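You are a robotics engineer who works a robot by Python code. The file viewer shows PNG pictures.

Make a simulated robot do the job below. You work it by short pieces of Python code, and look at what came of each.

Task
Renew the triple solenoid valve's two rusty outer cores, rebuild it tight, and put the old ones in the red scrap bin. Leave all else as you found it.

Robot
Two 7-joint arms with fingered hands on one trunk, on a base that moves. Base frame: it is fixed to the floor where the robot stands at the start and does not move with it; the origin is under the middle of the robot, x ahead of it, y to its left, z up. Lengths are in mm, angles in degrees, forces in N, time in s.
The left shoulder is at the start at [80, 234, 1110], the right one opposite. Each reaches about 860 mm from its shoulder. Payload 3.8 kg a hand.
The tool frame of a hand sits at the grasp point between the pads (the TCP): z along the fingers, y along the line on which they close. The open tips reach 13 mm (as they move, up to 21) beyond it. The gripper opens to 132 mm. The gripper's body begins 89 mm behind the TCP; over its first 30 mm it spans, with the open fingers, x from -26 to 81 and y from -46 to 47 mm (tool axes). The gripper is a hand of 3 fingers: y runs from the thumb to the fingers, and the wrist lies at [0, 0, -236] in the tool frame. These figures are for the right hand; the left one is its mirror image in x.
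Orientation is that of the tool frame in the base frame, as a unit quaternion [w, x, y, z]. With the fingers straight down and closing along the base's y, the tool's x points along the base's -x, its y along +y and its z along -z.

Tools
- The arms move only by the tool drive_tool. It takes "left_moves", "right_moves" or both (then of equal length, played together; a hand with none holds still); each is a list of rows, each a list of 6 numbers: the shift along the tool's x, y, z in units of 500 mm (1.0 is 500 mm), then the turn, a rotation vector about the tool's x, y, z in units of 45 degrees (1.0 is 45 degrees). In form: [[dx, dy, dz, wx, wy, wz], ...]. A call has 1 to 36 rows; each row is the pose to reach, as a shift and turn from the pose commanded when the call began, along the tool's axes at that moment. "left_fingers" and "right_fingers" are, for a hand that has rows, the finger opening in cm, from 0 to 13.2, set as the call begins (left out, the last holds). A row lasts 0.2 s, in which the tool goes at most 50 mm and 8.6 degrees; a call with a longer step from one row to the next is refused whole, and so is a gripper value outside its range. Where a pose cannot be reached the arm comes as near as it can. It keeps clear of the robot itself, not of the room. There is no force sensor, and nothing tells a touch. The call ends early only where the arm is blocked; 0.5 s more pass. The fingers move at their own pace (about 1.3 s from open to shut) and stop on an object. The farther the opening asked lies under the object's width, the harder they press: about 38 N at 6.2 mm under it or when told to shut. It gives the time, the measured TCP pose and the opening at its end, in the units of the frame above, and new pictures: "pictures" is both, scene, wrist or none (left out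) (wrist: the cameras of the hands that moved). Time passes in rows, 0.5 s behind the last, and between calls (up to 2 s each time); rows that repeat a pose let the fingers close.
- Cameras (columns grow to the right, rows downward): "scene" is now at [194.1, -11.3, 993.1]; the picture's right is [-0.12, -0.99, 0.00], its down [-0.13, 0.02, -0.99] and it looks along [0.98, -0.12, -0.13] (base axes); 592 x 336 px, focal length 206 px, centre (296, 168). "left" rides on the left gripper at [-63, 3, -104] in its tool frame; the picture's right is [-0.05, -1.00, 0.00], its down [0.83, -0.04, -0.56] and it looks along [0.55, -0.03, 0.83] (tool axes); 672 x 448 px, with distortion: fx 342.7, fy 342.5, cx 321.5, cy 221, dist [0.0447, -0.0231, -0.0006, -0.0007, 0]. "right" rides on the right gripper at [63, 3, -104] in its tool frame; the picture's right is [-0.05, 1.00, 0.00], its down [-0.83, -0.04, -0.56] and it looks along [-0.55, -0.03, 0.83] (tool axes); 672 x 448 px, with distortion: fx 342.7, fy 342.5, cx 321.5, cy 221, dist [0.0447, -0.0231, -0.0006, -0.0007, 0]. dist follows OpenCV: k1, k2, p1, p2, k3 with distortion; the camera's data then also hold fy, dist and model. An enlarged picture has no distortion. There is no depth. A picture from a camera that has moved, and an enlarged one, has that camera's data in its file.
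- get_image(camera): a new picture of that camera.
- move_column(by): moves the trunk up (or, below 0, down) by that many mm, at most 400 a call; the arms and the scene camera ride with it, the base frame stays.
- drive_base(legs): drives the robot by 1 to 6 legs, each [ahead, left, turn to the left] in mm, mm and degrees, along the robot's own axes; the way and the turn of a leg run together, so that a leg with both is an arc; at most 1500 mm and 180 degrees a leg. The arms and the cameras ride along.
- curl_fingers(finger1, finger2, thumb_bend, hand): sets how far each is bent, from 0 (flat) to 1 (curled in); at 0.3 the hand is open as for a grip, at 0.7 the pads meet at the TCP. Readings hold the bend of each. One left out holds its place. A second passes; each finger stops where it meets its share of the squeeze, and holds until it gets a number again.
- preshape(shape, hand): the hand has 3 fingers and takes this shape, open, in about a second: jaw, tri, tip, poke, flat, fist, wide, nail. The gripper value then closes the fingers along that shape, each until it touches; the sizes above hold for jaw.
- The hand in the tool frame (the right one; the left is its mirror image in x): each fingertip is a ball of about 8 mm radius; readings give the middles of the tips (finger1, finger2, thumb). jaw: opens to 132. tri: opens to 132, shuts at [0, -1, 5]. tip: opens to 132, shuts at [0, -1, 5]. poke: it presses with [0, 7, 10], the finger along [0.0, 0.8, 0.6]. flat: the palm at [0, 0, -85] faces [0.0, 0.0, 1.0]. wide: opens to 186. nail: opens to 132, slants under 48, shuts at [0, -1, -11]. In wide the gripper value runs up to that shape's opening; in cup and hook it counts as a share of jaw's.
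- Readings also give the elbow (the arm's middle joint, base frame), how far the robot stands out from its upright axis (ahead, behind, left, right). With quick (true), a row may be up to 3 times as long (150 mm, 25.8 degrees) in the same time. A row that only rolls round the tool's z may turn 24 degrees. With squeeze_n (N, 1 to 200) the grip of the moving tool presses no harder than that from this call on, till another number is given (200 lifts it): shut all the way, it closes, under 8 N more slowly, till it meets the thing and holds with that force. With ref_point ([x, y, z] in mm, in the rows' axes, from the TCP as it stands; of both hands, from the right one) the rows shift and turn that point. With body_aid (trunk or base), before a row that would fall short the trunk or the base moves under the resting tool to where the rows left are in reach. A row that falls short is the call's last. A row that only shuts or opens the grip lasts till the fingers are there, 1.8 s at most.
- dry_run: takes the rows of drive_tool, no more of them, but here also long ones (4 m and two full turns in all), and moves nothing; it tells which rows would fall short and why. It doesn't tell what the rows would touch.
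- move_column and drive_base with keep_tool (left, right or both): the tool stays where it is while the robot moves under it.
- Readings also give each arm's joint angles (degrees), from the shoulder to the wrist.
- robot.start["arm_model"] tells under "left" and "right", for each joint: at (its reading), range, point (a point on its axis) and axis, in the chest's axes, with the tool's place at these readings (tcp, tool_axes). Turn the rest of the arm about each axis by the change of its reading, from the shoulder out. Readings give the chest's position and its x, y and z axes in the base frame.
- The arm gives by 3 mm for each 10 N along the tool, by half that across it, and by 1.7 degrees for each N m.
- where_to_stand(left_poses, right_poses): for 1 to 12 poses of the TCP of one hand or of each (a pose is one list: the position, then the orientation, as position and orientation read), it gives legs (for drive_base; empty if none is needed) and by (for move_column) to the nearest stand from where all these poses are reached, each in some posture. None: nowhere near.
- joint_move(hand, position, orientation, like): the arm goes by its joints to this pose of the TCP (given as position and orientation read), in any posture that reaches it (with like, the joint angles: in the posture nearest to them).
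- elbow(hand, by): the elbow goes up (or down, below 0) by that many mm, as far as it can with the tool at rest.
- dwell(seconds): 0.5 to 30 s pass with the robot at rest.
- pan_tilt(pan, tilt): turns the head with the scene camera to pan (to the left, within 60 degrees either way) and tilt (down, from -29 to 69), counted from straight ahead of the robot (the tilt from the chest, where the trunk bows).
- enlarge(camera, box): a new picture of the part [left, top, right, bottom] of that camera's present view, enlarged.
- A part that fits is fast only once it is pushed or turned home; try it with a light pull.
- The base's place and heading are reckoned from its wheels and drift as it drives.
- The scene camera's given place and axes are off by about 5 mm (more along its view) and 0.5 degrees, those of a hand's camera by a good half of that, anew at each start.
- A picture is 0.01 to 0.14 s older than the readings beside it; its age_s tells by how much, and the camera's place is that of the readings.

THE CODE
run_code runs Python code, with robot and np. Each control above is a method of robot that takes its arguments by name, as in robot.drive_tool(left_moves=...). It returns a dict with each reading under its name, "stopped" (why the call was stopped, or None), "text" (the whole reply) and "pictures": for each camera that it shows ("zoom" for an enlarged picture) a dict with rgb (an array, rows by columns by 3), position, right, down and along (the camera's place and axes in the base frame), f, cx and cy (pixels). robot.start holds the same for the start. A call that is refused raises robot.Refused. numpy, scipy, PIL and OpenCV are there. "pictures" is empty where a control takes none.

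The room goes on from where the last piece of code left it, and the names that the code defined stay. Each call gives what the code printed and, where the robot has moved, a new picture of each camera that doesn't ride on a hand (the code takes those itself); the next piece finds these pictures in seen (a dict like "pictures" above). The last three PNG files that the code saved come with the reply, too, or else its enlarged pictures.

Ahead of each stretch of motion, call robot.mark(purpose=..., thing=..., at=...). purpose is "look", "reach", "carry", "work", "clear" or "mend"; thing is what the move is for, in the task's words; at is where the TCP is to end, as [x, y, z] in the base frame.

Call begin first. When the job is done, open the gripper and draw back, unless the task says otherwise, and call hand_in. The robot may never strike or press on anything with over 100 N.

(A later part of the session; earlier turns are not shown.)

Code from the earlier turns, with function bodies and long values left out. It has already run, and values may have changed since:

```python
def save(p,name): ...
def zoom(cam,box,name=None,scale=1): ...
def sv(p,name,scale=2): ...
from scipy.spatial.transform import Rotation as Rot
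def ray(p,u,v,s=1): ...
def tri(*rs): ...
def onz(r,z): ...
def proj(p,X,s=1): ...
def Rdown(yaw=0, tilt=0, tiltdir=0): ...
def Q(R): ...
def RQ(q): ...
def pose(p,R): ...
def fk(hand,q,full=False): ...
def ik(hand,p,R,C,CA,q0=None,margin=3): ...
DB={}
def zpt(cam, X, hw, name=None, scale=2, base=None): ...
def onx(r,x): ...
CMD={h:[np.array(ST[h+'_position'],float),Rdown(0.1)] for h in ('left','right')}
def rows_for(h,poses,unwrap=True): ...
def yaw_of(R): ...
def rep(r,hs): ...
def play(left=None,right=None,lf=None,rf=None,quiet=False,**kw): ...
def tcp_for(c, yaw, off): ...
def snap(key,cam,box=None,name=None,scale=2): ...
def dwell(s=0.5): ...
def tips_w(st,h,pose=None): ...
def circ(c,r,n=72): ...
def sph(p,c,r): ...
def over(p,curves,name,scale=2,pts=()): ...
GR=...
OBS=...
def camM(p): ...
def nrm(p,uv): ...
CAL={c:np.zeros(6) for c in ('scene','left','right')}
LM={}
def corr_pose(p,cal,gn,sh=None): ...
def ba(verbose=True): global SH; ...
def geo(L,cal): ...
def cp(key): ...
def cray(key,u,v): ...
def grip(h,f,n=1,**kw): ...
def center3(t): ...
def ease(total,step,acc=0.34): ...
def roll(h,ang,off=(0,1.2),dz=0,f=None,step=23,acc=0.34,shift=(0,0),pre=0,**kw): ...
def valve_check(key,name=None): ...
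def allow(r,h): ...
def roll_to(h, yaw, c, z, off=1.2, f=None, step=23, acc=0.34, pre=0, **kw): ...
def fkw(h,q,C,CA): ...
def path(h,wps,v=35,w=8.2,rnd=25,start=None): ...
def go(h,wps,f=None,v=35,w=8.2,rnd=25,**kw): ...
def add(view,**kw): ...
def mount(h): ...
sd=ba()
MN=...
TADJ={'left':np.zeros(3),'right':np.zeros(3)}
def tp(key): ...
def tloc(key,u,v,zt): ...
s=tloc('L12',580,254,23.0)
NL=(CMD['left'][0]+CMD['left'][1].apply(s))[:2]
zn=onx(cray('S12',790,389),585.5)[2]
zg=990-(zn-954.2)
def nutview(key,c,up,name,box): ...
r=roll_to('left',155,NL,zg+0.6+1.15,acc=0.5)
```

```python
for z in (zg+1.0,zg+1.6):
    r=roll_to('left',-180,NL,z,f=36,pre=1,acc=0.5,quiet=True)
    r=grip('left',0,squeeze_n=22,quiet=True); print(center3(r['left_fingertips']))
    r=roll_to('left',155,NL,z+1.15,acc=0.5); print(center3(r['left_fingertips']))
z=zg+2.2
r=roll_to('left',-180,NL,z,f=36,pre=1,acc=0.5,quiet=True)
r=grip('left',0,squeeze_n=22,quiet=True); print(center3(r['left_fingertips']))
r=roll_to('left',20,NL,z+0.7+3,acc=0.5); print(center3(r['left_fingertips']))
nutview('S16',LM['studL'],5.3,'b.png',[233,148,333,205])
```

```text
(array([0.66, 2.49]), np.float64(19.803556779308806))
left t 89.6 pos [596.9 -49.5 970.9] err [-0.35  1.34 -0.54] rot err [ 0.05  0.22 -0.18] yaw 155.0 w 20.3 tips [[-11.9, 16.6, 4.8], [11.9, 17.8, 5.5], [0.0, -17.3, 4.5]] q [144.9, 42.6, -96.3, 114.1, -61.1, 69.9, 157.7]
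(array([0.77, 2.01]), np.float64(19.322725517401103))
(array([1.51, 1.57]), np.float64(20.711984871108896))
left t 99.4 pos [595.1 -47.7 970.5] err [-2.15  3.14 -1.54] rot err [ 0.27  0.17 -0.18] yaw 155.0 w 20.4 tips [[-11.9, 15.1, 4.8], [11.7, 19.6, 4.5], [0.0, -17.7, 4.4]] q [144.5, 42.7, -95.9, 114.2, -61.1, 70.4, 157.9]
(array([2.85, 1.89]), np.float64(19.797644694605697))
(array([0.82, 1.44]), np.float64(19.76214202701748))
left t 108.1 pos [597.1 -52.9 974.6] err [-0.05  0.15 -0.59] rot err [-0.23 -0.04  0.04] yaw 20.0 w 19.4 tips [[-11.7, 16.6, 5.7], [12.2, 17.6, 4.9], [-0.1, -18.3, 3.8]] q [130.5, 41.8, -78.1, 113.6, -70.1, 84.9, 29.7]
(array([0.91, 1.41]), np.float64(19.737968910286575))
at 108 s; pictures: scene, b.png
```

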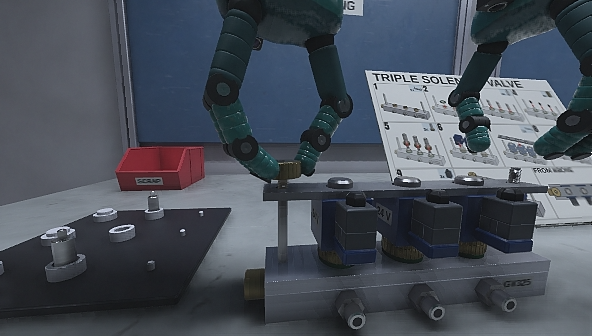

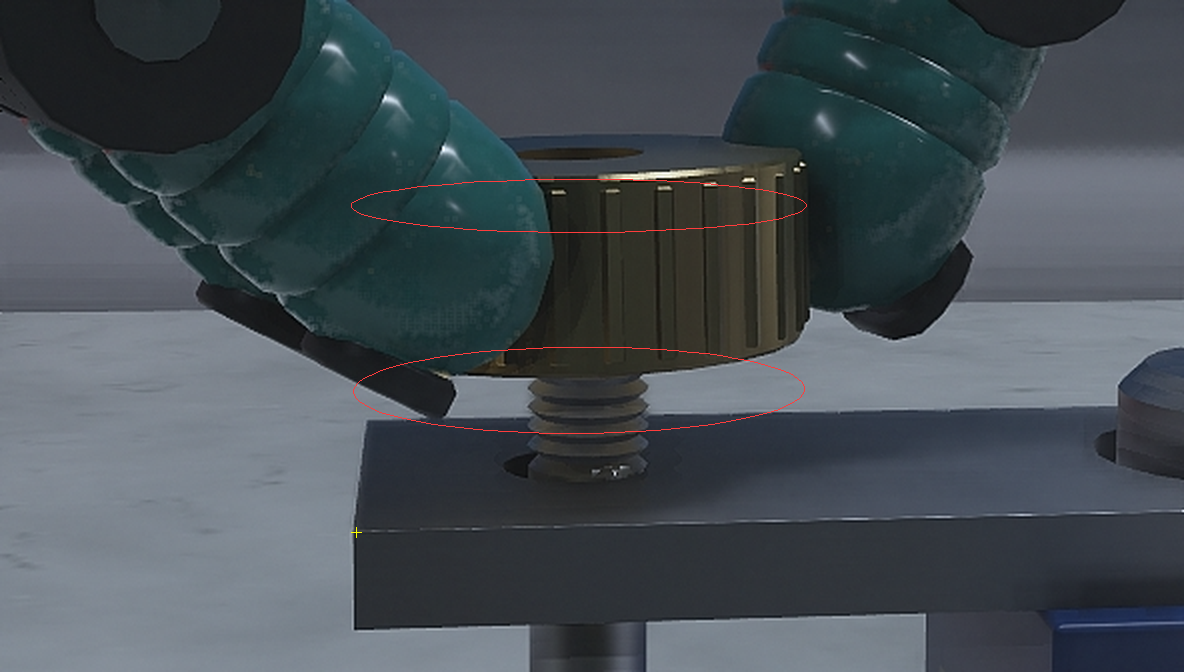

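```python
OFF={'right':np.array([-1.0,1.0,0.]),'left':np.array([1.1,-0.1,0.8])}
p0=CMD['left'][0]
robot.mark(purpose='carry',thing='left thumb nut',at=[683,-33,876])
r=go('left',[(p0+[0,0,16],20),(p0+[10,2,28],18),([683,-33.2,990],3),([683,-33.2,900],0),([683,-33.2,876.4],0)],v=[8,25,32,32,9],rnd=25)
snap('L17','left',[197,110,467,290])
robot.mark(purpose='clear',thing='left thumb nut',at=[683,-33,900])
r=grip('left',46)
snap('L18','left',[197,110,467,290],'a.png')
robot.mark(purpose='reach',thing='bridge',at=[597,-56,956])
r=go('left',[([683,-33.2,1000],20),([596.8,-56.4,1000],90),([596.8,-56.4,985],90)],v=30,rnd=40)
snap('L19','left',[152,90,512,330],'b.png'); snap('R19','right',[160,90,520,330],'c.png')
```

```text
left t 110.7 pos [682.2 -33.  874.3] err [-0.8  0.2 -2.1] rot err [ 0.    0.11 -0.34] yaw 0.0 w 19.4 tips [[-11.7, 16.6, 5.7], [12.2, 17.6, 4.9], [-0.1, -18.3, 3.8]] q [117.0, 40.6, -84.1, 102.4, -83.4, 80.9, -4.0]
left t 111.9 pos [683.  -32.6 876.7] err [0.  0.6 0.3] rot err [ 0.    0.   -0.34] yaw 0.0 w 45.3 tips [[-12.1, 30.1, 6.6], [11.4, 30.3, 5.3], [-0.5, -31.9, 3.1]] q [117.1, 40.7, -84.0, 102.4, -83.4, 80.9, -3.9]
left t 115.2 pos [596.2 -56.8 984.3] err [-0.6 -0.4 -0.7] rot err [-0.   -0.    0.08] yaw 90.0 w 45.7 tips [[-12.1, 30.1, 6.6], [11.4, 30.3, 5.3], [-0.5, -31.9, 3.1]] q [138.7, 42.1, -85.8, 112.4, -64.6, 79.0, 96.7]
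at 115 s; pictures: scene, a.png, b.png, c.png
```

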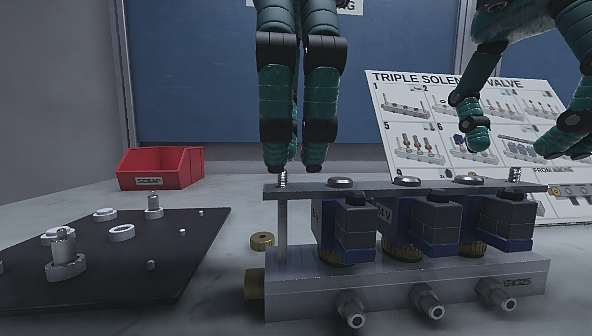

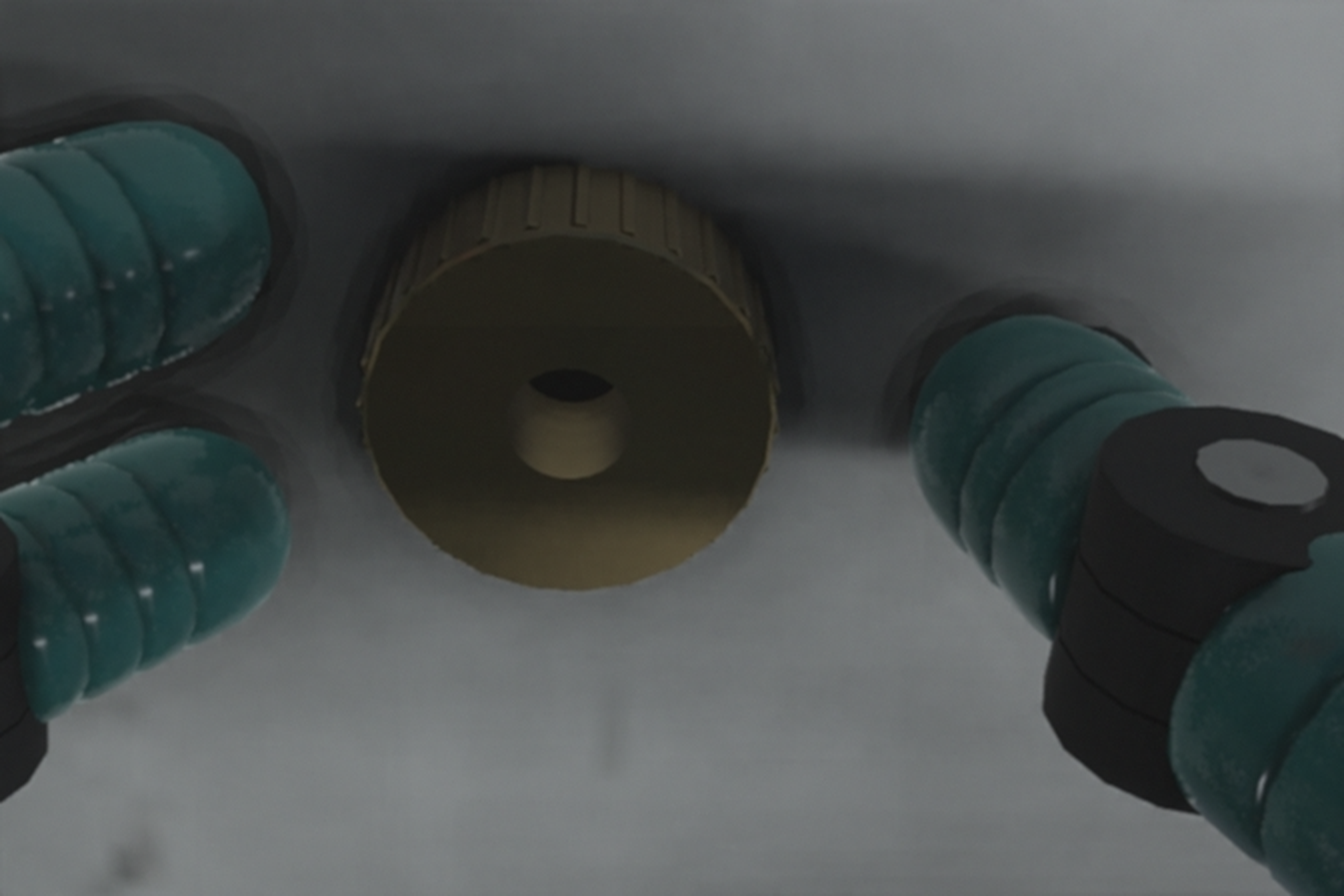

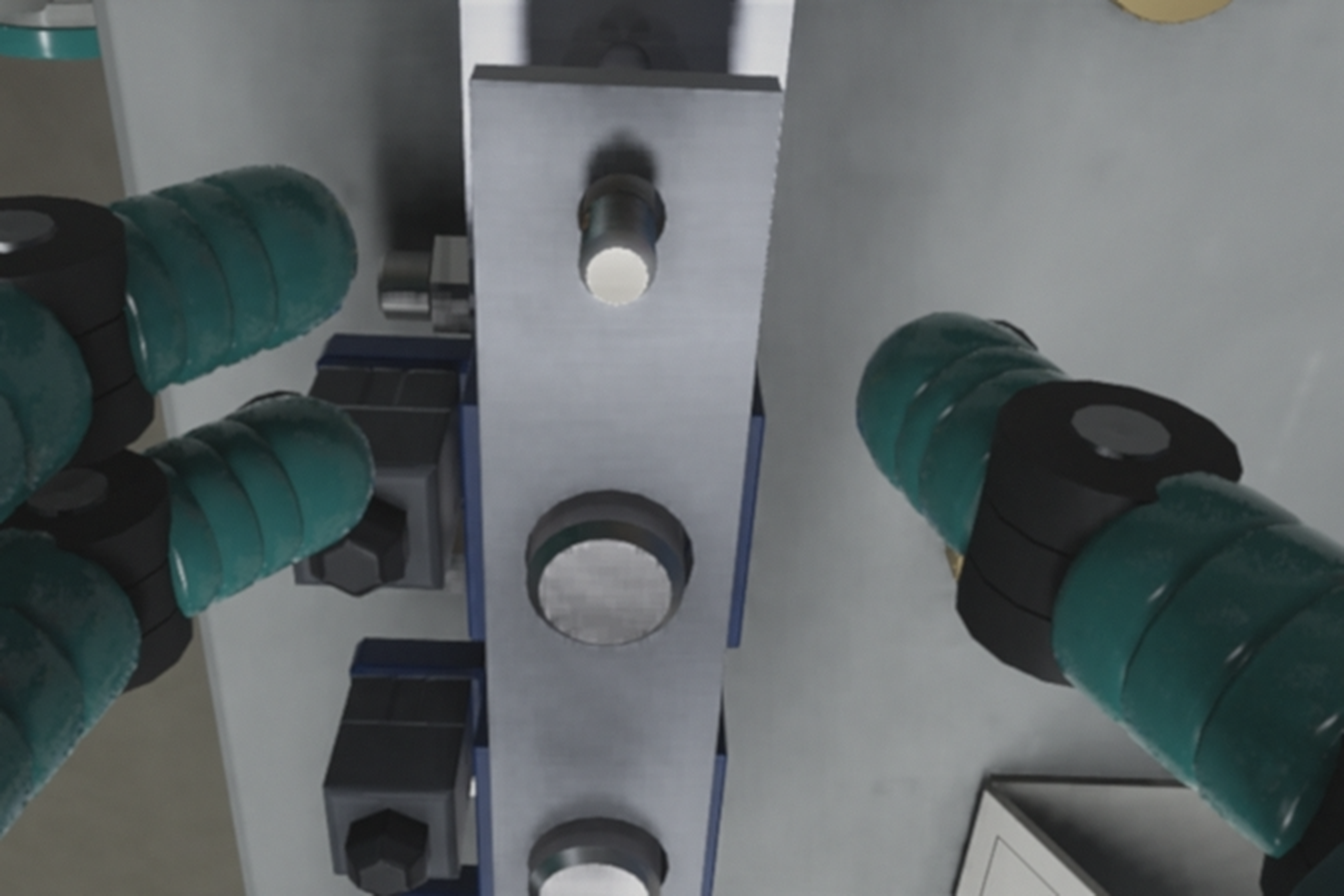

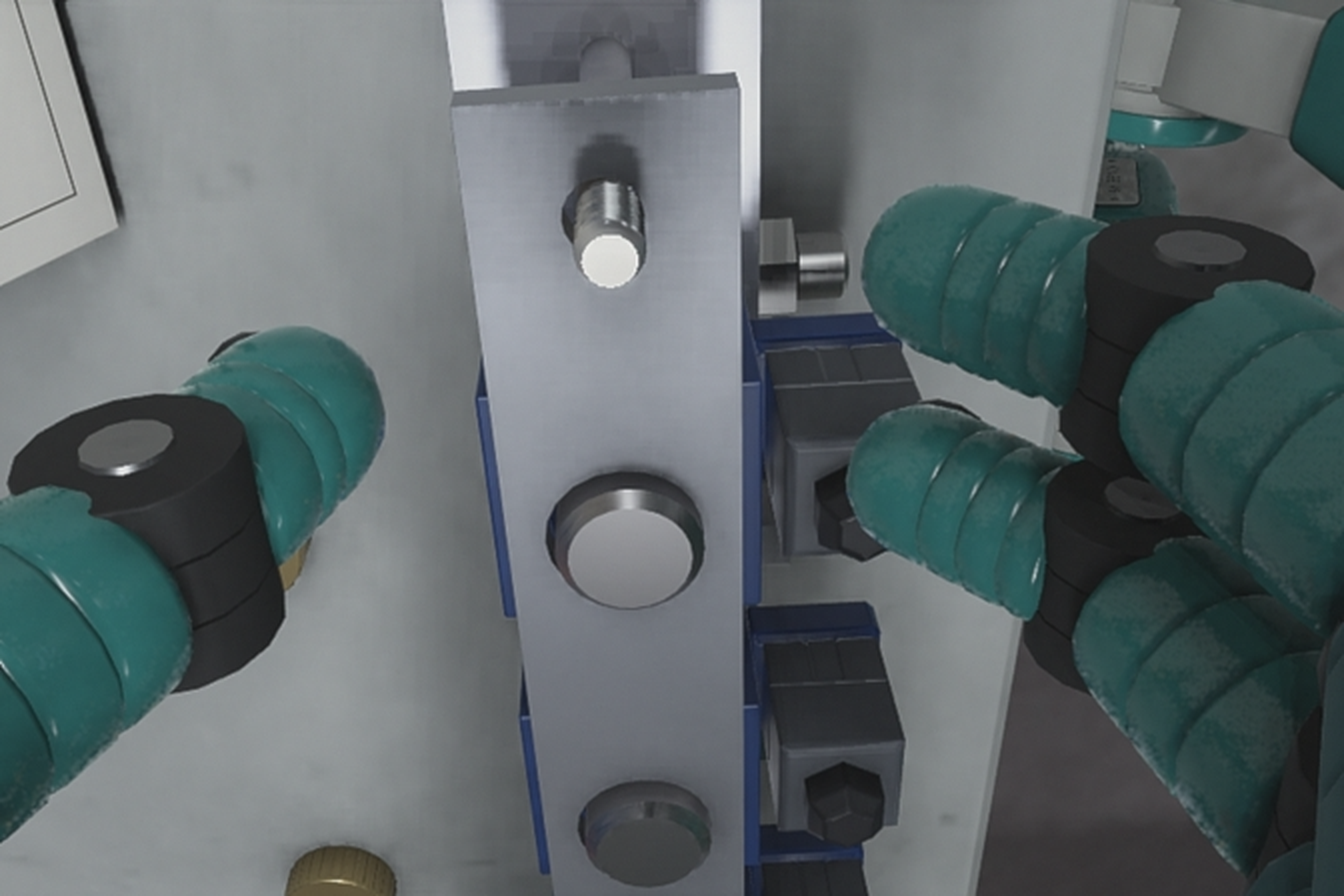

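```python
GR.update(L19=('l19','left'),R19=('r19','right'))
add('L19',studL=(616,276),tubeL=(605,592)); add('R19',studR=(610,260),tubeR=(631,561),tubeM=(647,849))
sd=ba()
for n in ('studR','tubeR','tubeM','tubeL','studL','bFRT','bodyFRB','core1','core3'): print(n,LM[n],sd[n])
def wloc(key,u,v,z,dz=None):
    # command-frame place of a picture point at world height z
    h=DB[key]['cam']; p,R=DB[key]['cmd'][h]; zt=p[2]-OFF[h][2]-z if dz is None else dz
    t=tloc(key,u,v,zt); return p+R.apply(t)
for k,uv,z in (('L19',(616,276),967.1),('L19',(605,592),959.2),('L19',(471,80),953.1),('L19',(781,91),953.1),('L19',(463,405),947.1),('L19',(765,413),947.1),('L19',(742,647),947.1),('R19',(610,260),967.1),('R19',(631,561),959.2),('R19',(452,108),953.1),('R19',(738,88),953.1),('R19',(476,398),947.1),('R19',(759,381),947.1),('R19',(503,617),947.1),('L18',(569,423),872.7),('R12',(609,448),872.7)): print(k,uv,wloc(k,*uv,z))
```

```text
cost 39.914903325005746 167
scene [ 1.44  1.24  8.09  0.17  0.07 -0.44]
left [ 1.79  2.59  2.59  0.07 -0.   -0.14]
right [-2.06  0.24  0.24 -0.31  0.37  0.22]
shift [2.08 2.21 0.05]
studR [ 597.35 -259.4   967.03] [0.48 0.51 1.83]
tubeR [ 596.91 -213.25  959.13] [0.44 0.45 1.83]
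tubeM [ 596.48 -155.33  959.12] [0.39 0.4  1.83]
tubeL [596.11 -97.3  959.12] [0.41 0.43 1.83]
studL [595.58 -51.32 967.02] [0.45 0.44 1.83]
bFRT [ 581.62 -273.33  953.04] [0.51 0.55 1.84]
bodyFRB [ 573.08 -273.16  860.67] [0.82 0.69 1.92]
core1 [635.22 140.16 909.94] [0.73 0.72 1.88]
core3 [775.31 139.69 909.95] [0.71 0.75 1.88]
L19 (616, 276) [597.46 -51.22 967.9 ]
L19 (605, 592) [598.23 -97.94 960.  ]
L19 (471, 80) [581.6 -36.5 953.9]
L19 (781, 91) [613.68 -35.85 953.9 ]
L19 (463, 405) [579.37 -78.78 947.9 ]
L19 (765, 413) [617.26 -77.82 947.9 ]
L19 (742, 647) [ 618.31 -116.33  947.9 ]
R19 (610, 260) [ 597.26 -258.71  967.1 ]
R19 (631, 561) [ 596.71 -212.    959.2 ]
R19 (452, 108) [ 614.02 -271.66  953.1 ]
R19 (738, 88) [ 582.26 -272.12  953.1 ]
R19 (476, 398) [ 616.2  -231.12  947.1 ]
R19 (759, 381) [ 578.7  -231.54  947.1 ]
R19 (503, 617) [ 616.26 -193.45  947.1 ]
L18 (569, 423) [682.73 -32.29 873.5 ]
R12 (609, 448) [ 681.66 -151.61  872.7 ]
at 115 s; pictures: none, as the robot has not moved
```

```python
BL=np.array([597.8,-55.5,955.5]); BR=np.array([598.3,-254.0,954.8])
def both(wl,wr,lf=None,rf=None,v=30,rnd=25,**kw):
    PL=path('left',wl,v=v,rnd=rnd); PR=path('right',wr,v=v,rnd=rnd)
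    return play(left=PL,right=PR,lf=lf,rf=rf,**kw)
r=both([(BL+[0,0,12],90.4),(BL,90.4)],[(BR+[0,0,12],90.4),(BR,90.4)],v=[16,10])
robot.mark(purpose='work',thing='bridge',at=[597,-56,956])
r=play(left=[tuple(CMD['left'])],right=[tuple(CMD['right'])],lf=0,rf=0,squeeze_n=16)
snap('L20','left',[152,90,512,330],'a.png'); snap('R20','right',[160,90,520,330],'b.png'); snap('S20','scene',[240,140,592,300],'c.png')
```

```text
left t 116.4 pos [597.8 -55.3 954.9] err [ 0.   0.2 -0.6] rot err [-0.   -0.   -0.32] yaw 90.4 w 45.7 tips [[-12.1, 30.1, 6.6], [11.4, 30.3, 5.3], [-0.5, -31.9, 3.1]] q [136.2, 41.2, -87.7, 113.8, -68.1, 76.5, 97.9]
right t 116.4 pos [ 600.1 -254.9  953.5] err [ 1.8 -0.9 -1.3] rot err [ 0.16  0.   -0.24] yaw 90.4 w 46.5 tips [[11.8, 30.1, 4.6], [-12.0, 30.9, 4.4], [-0.2, -30.8, 3.6]] q [109.8, 88.2, -67.8, 135.0, -72.3, 88.9, 72.5]
left t 117.9 pos [597.6 -55.3 954.5] err [-0.2  0.2 -1. ] rot err [-0.   -0.   -0.32] yaw 90.4 w 27.7 tips [[-11.8, 21.9, 5.2], [12.0, 22.0, 4.4], [-0.3, -22.7, 4.2]] q [136.1, 41.3, -87.8, 113.8, -68.2, 76.4, 97.9]
right t 117.9 pos [ 598.7 -254.5  954. ] err [ 0.4 -0.5 -0.8] rot err [ 0.16  0.   -0.24] yaw 90.4 w 29.2 tips [[12.4, 21.1, 4.9], [-11.7, 22.6, 5.0], [0.0, -22.3, 2.6]] q [109.8, 88.2, -67.8, 135.1, -72.2, 88.9, 72.6]
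at 118 s; pictures: scene, a.png, b.png, c.png
```

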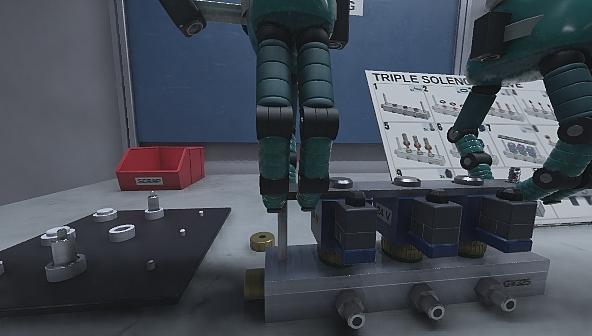

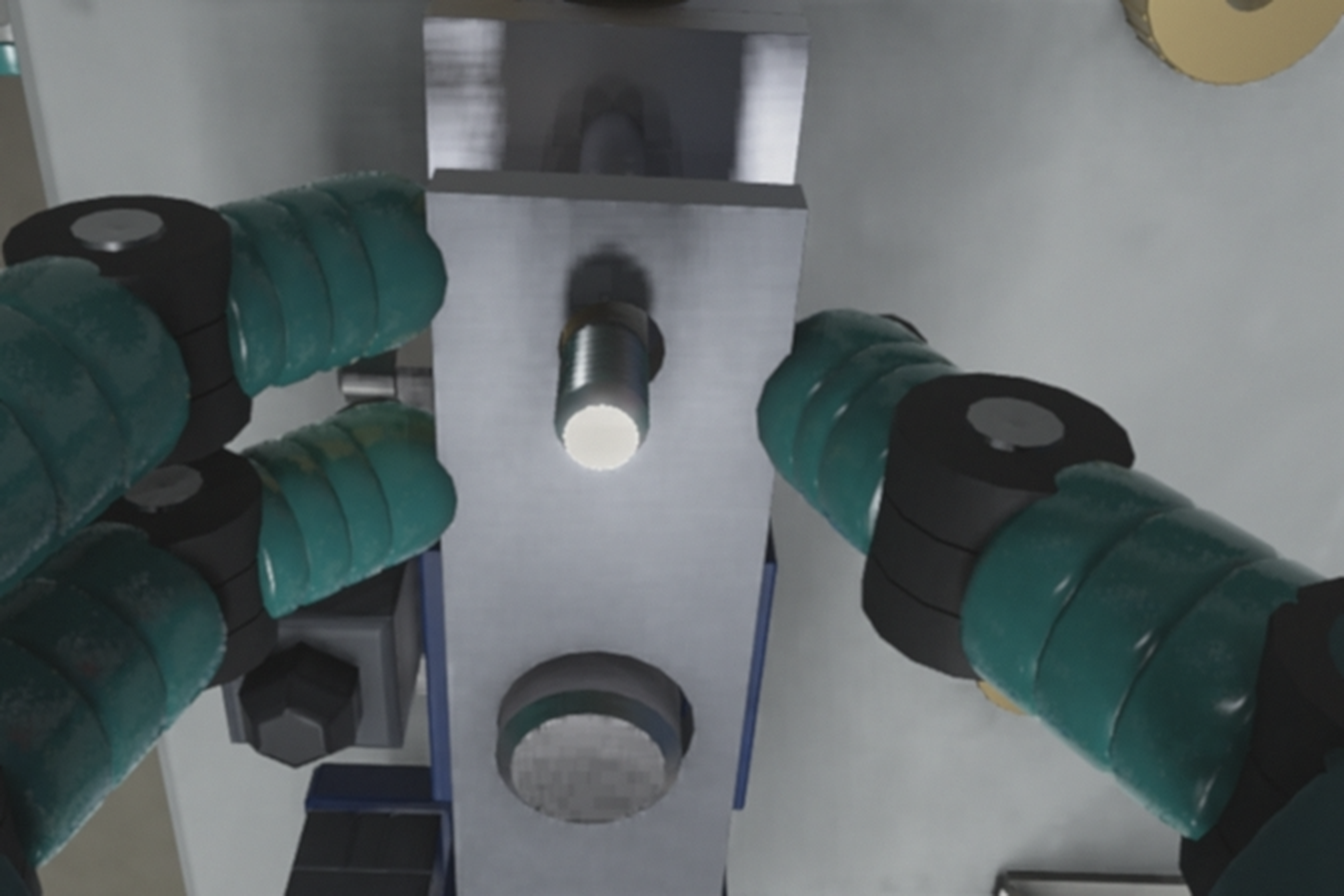

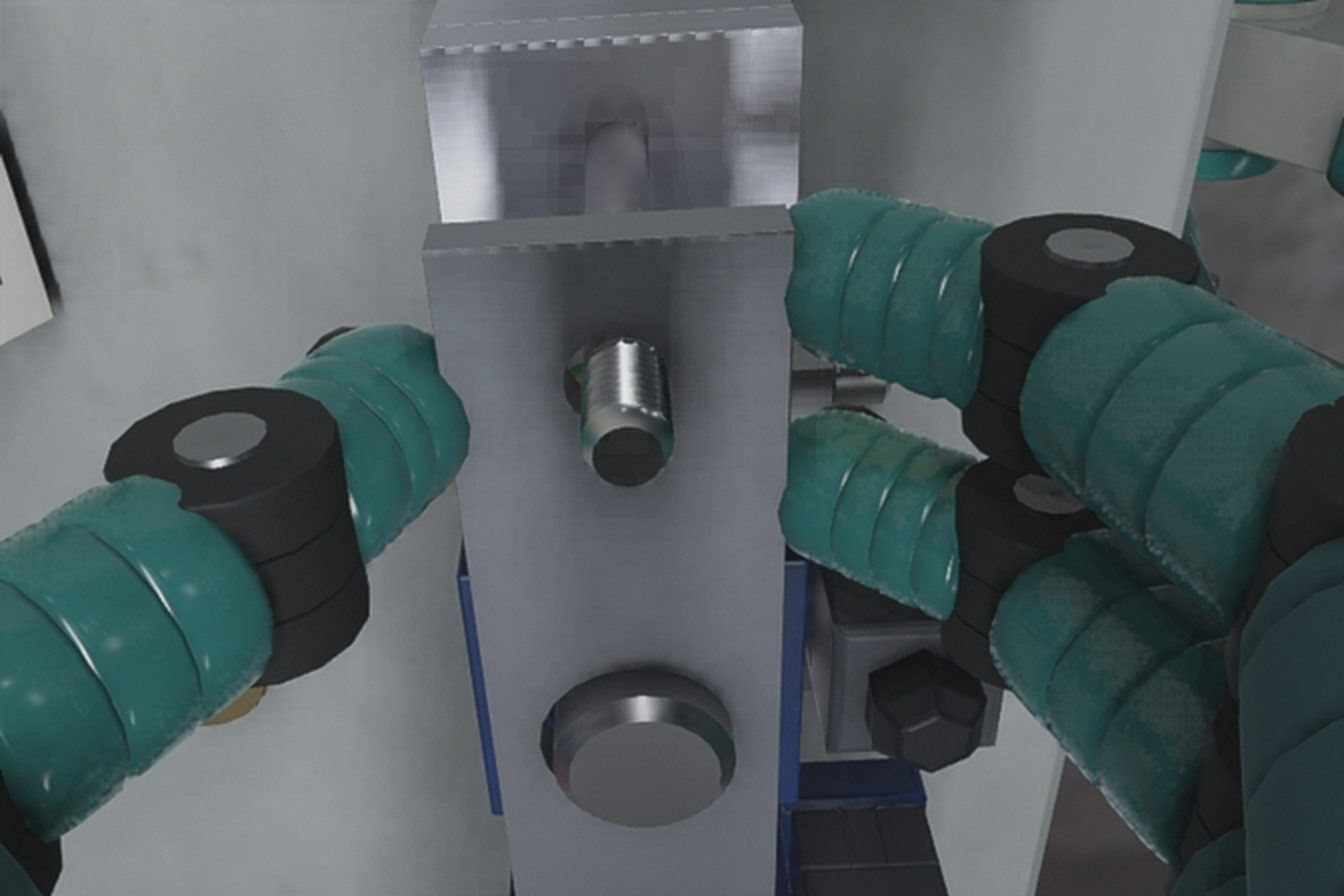

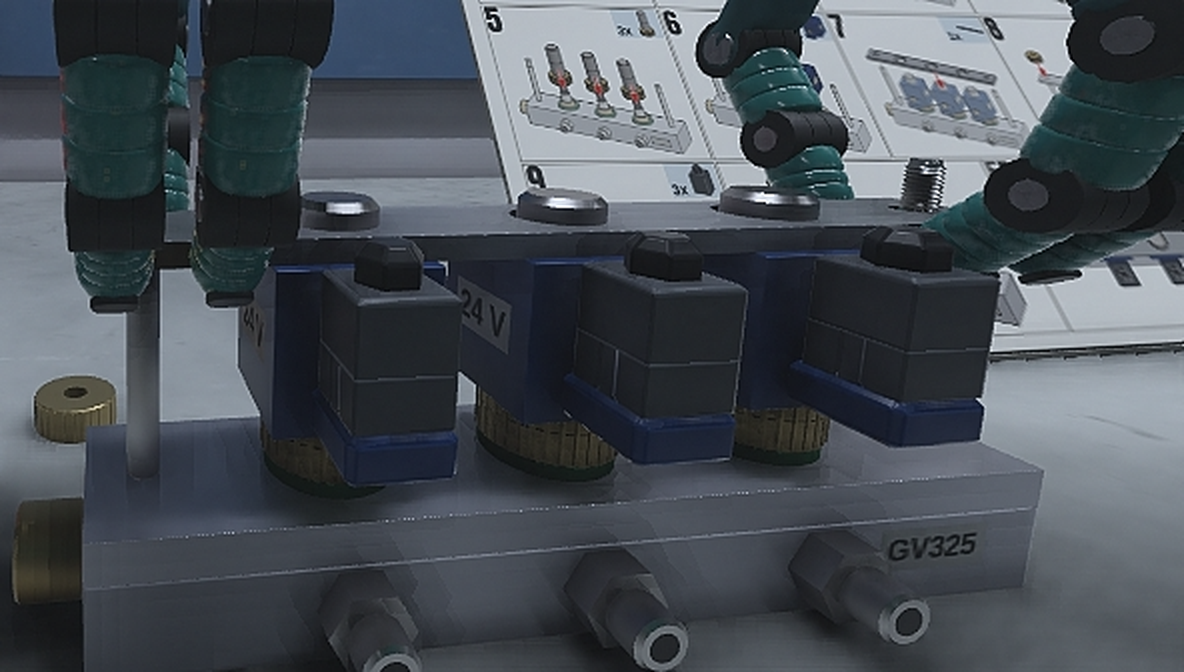

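```python
robot.mark(purpose='carry',thing='bridge',at=[684,7,881])
d1=np.array([-0.7,0,6]); d2=np.array([-0.7,0,34])
r=both([(BL+d1,90.4),(BL+d2,90.4)],[(BR+d1,90.4),(BR+d2,90.4)],v=[6,10])
snap('L21','left',[152,90,512,330],'a.png'); snap('R21','right',[160,90,520,330],'b.png'); snap('S21','scene',[240,120,592,280],'c.png')
```

```text
left t 119.3 pos [596.5 -53.7 988.9] err [-0.6  1.8 -0.6] rot err [-0.   -0.   -0.32] yaw 90.4 w 27.7 tips [[-11.8, 21.9, 5.2], [12.0, 22.0, 4.4], [-0.3, -22.7, 4.2]] q [138.7, 42.8, -85.0, 112.4, -64.1, 79.9, 96.4]
right t 119.3 pos [ 598.9 -252.8  988.3] err [ 1.3  1.2 -0.5] rot err [ 0.32  0.   -0.08] yaw 90.4 w 29.2 tips [[12.4, 21.1, 4.9], [-13.2, 21.0, 3.9], [0.0, -22.3, 2.6]] q [115.5, 88.5, -67.2, 132.7, -66.8, 92.3, 71.8]
at 119 s; pictures: scene, a.png, b.png, c.png
```

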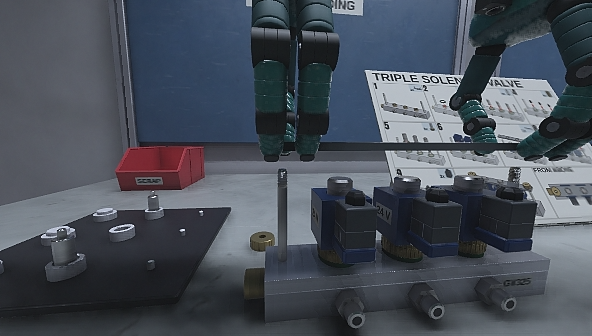

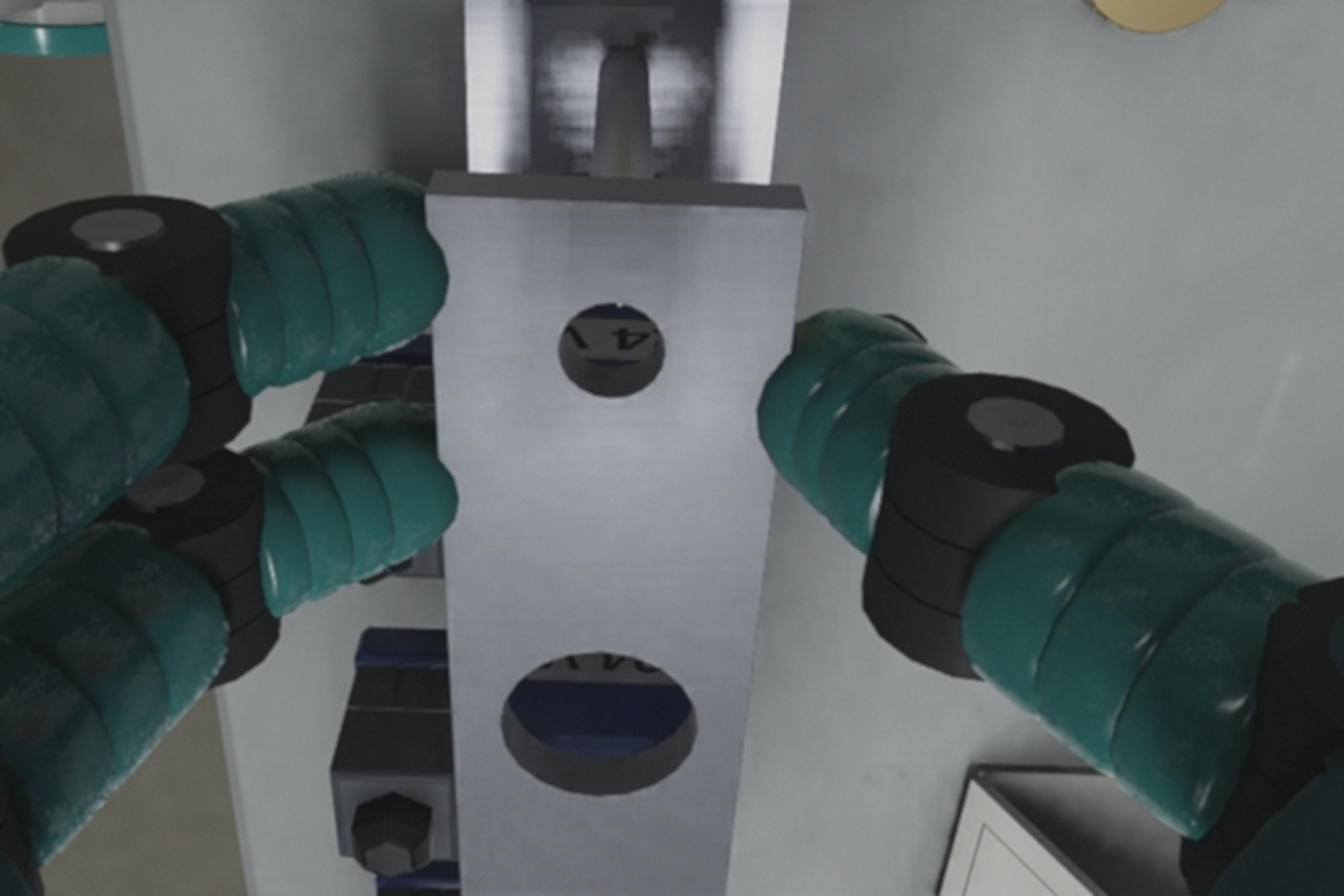

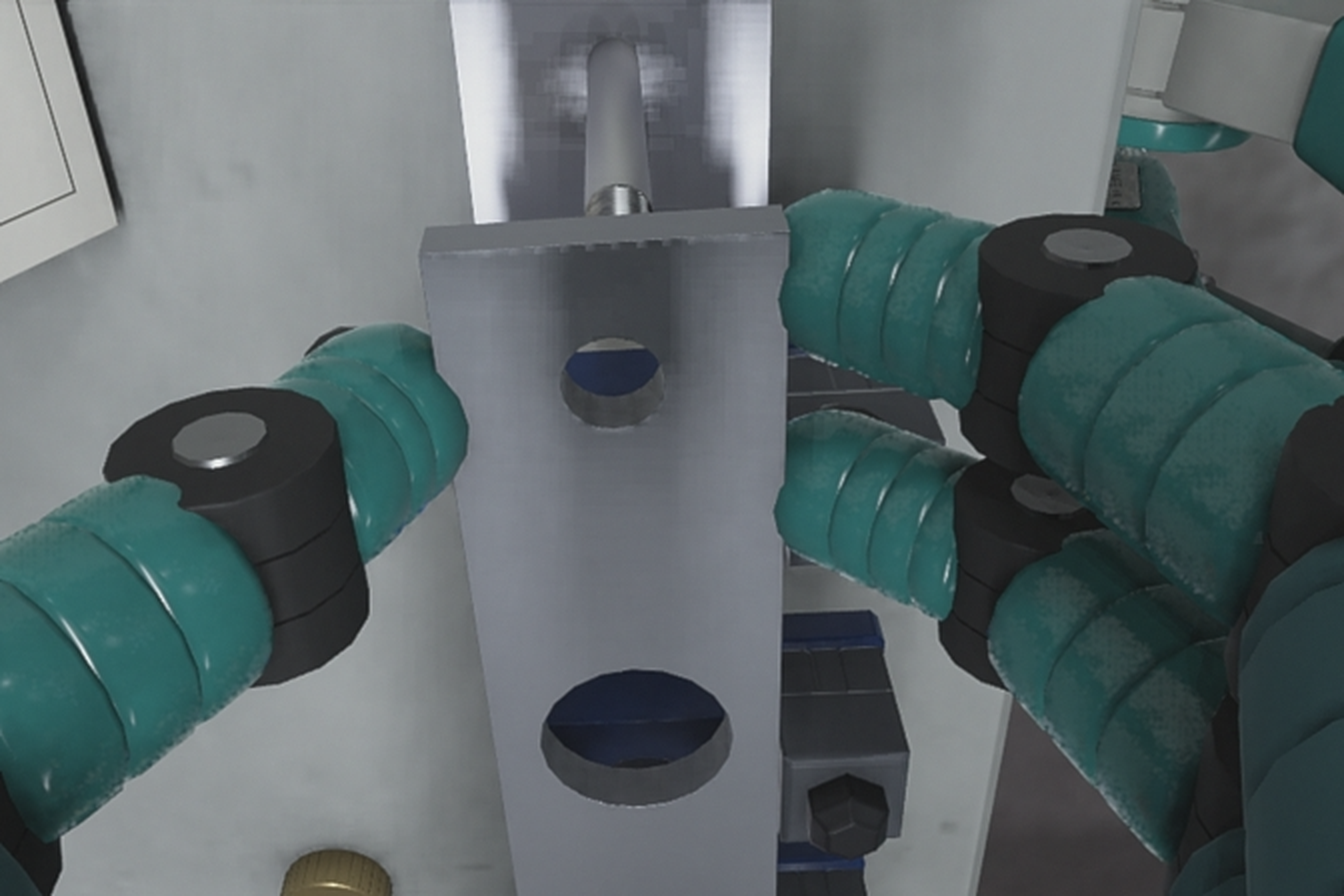

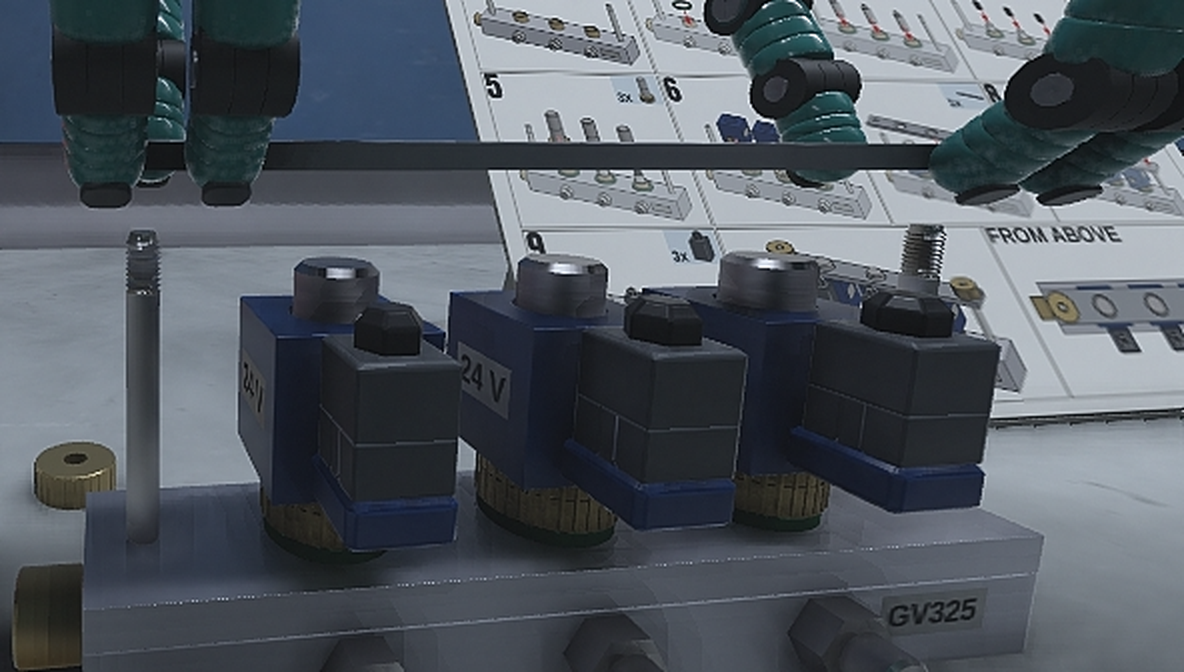

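```python
da=np.array([86,63,38.]); db=np.array([86,63,-62.]); dc=np.array([86,63,-74.0])
r=both([(BL+da,90.4),(BL+db,90.4),(BL+dc,90.4)],[(BR+da,90.4),(BR+db,90.4),(BR+dc,90.4)],v=[28,28,8],rnd=22)
BREST=(BL+dc,BR+dc)
snap('L22','left',[152,90,512,330],'a.png'); snap('R22','right',[160,90,520,330],'b.png'); snap('S22','scene',[180,190,320,270],'c.png')
```

```text
left t 122.0 pos [684.2   8.5 881.2] err [ 0.4  1.  -0.3] rot err [ 0.   0.  -0.4] yaw 90.4 w 27.5 tips [[-11.8, 21.9, 5.2], [12.0, 22.0, 4.4], [-0.3, -22.7, 4.2]] q [124.1, 48.3, -93.2, 107.4, -78.1, 74.0, 82.7]
right t 122.0 pos [ 684.8 -190.4  880.3] err [ 0.5  0.6 -0.5] rot err [ 0.4   0.08 -0.24] yaw 90.4 w 28.8 tips [[12.4, 21.1, 4.9], [-13.2, 21.0, 3.9], [0.0, -22.3, 2.6]] q [105.8, 68.1, -75.8, 117.4, -85.3, 84.4, 72.8]
at 122 s; pictures: scene, a.png, b.png, c.png
```

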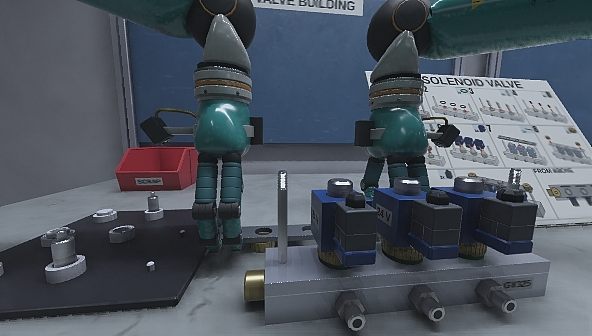

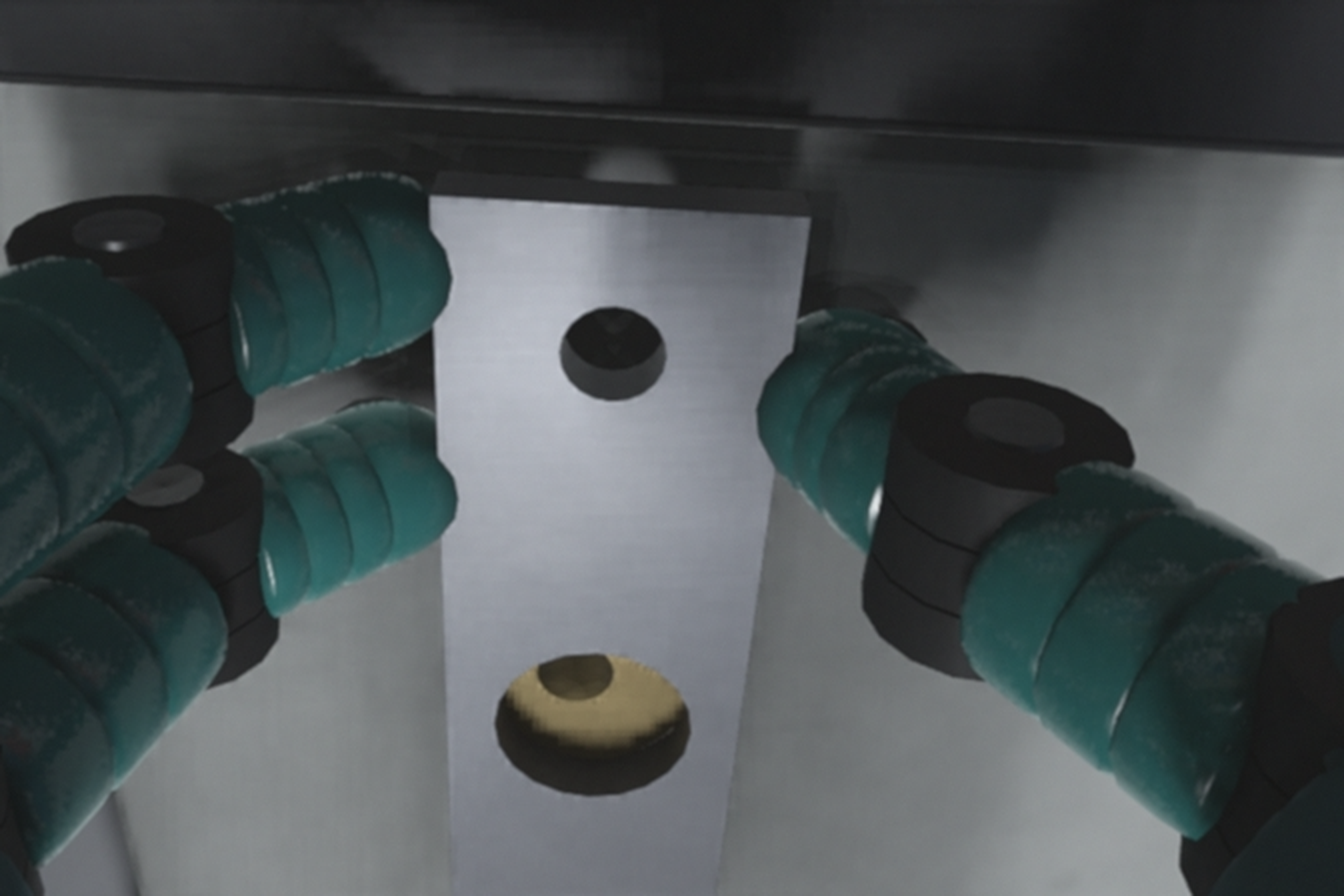

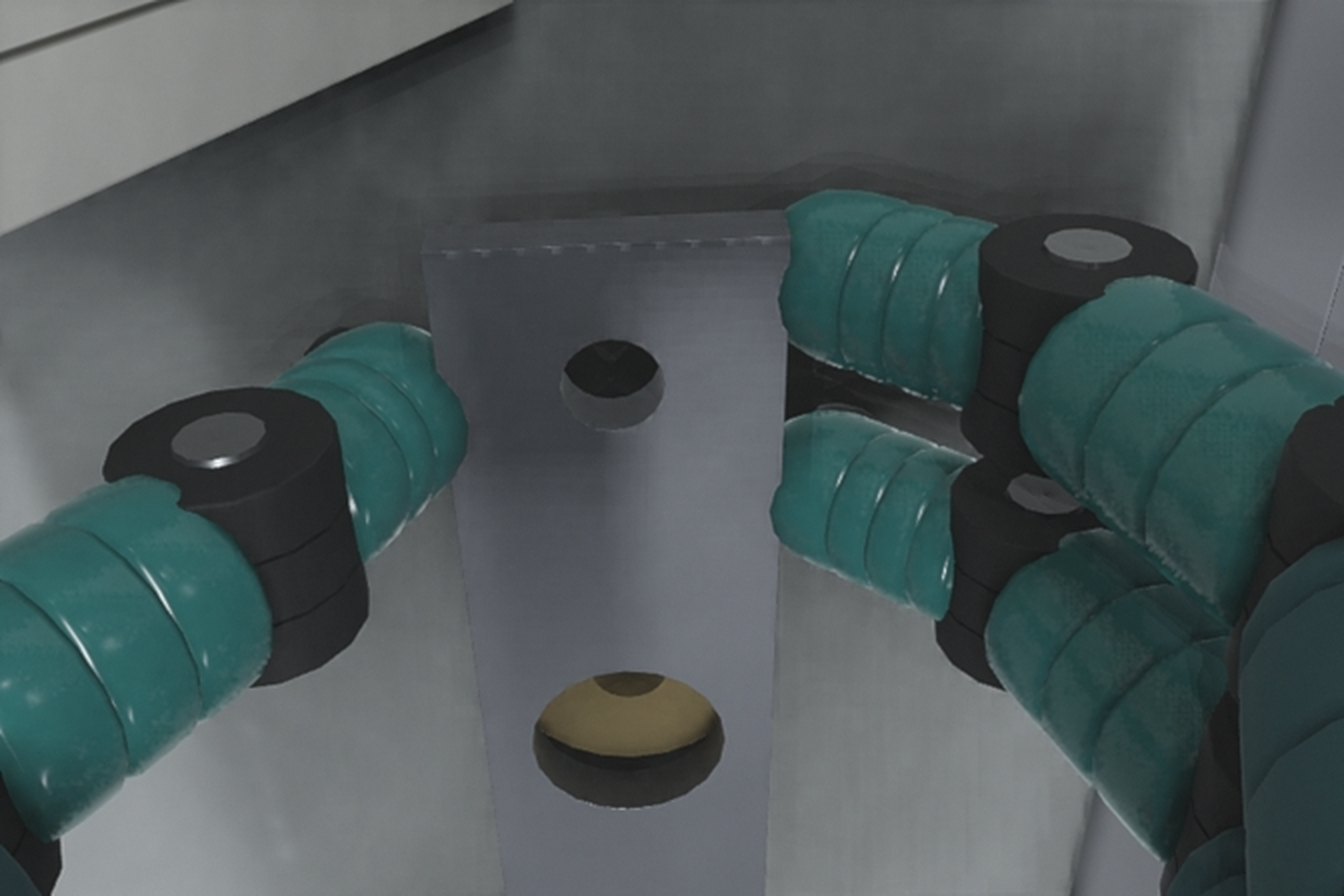

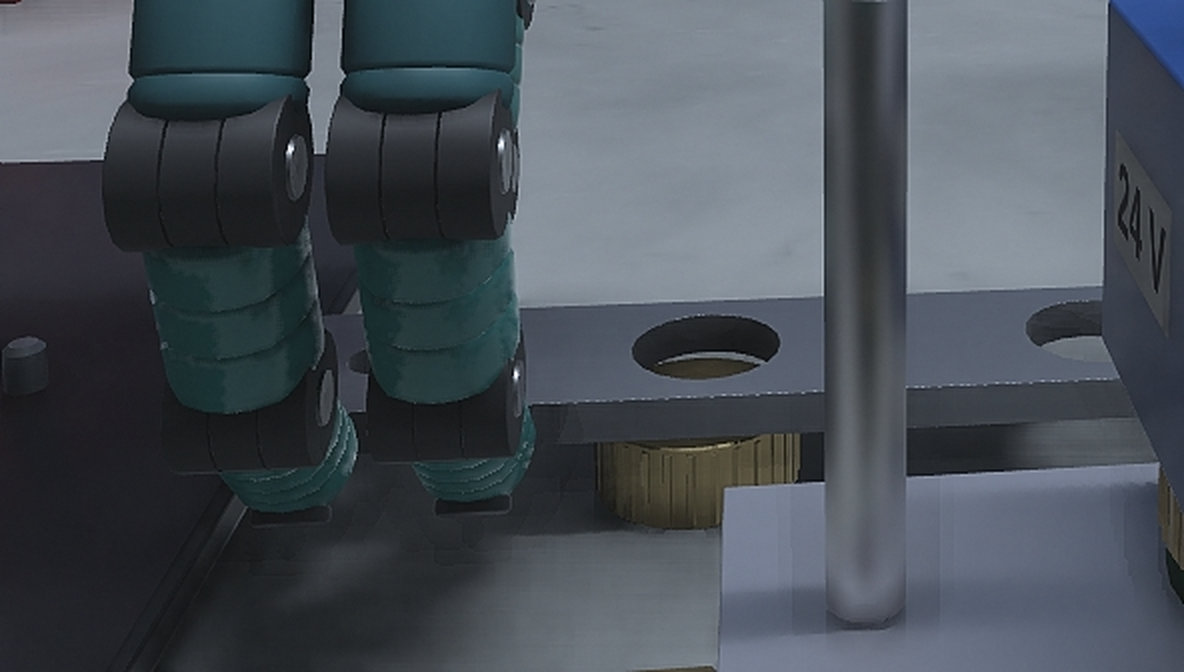

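```python
for k,(a,b) in dict(shelfBR=((344,262),(978,328)),shelfBL=((457,258),(895,332)),shelfTR=((347,292),(981,295)),plugBR=((350,301),(979,289)),plugTR=((358,417),(984,178)),plugTL=((484,410),(900,180)),coilFLB=((497,333),(795,326)),coilFLT=((529,499),(800,166))).items(): print(k,*tri(cray('RZ1',*a),cray('SZ1',*b)))
snap('S23','scene',[305,185,425,290],'a.png'); snap('S24','scene',[440,190,550,275],'b.png')
```

```text
shelfBR [ 554.2  -223.35  913.69] [0.02, 0.02]
shelfBL [ 554.15 -203.55  913.44] [0.43, 0.43]
shelfTR [ 554.   -223.46  921.12] [0.07, 0.07]
plugBR [ 554.68 -223.16  922.45] [0.09, 0.09]
plugTR [ 556.32 -223.87  946.76] [0.21, 0.21]
plugTL [ 555.36 -203.5   946.81] [0.15, 0.15]
coilFLB [ 580.16 -193.79  908.81] [0.57, 0.57]
coilFLT [ 580.86 -193.69  946.18] [1.07, 1.07]
at 122 s; pictures: a.png, b.png
```

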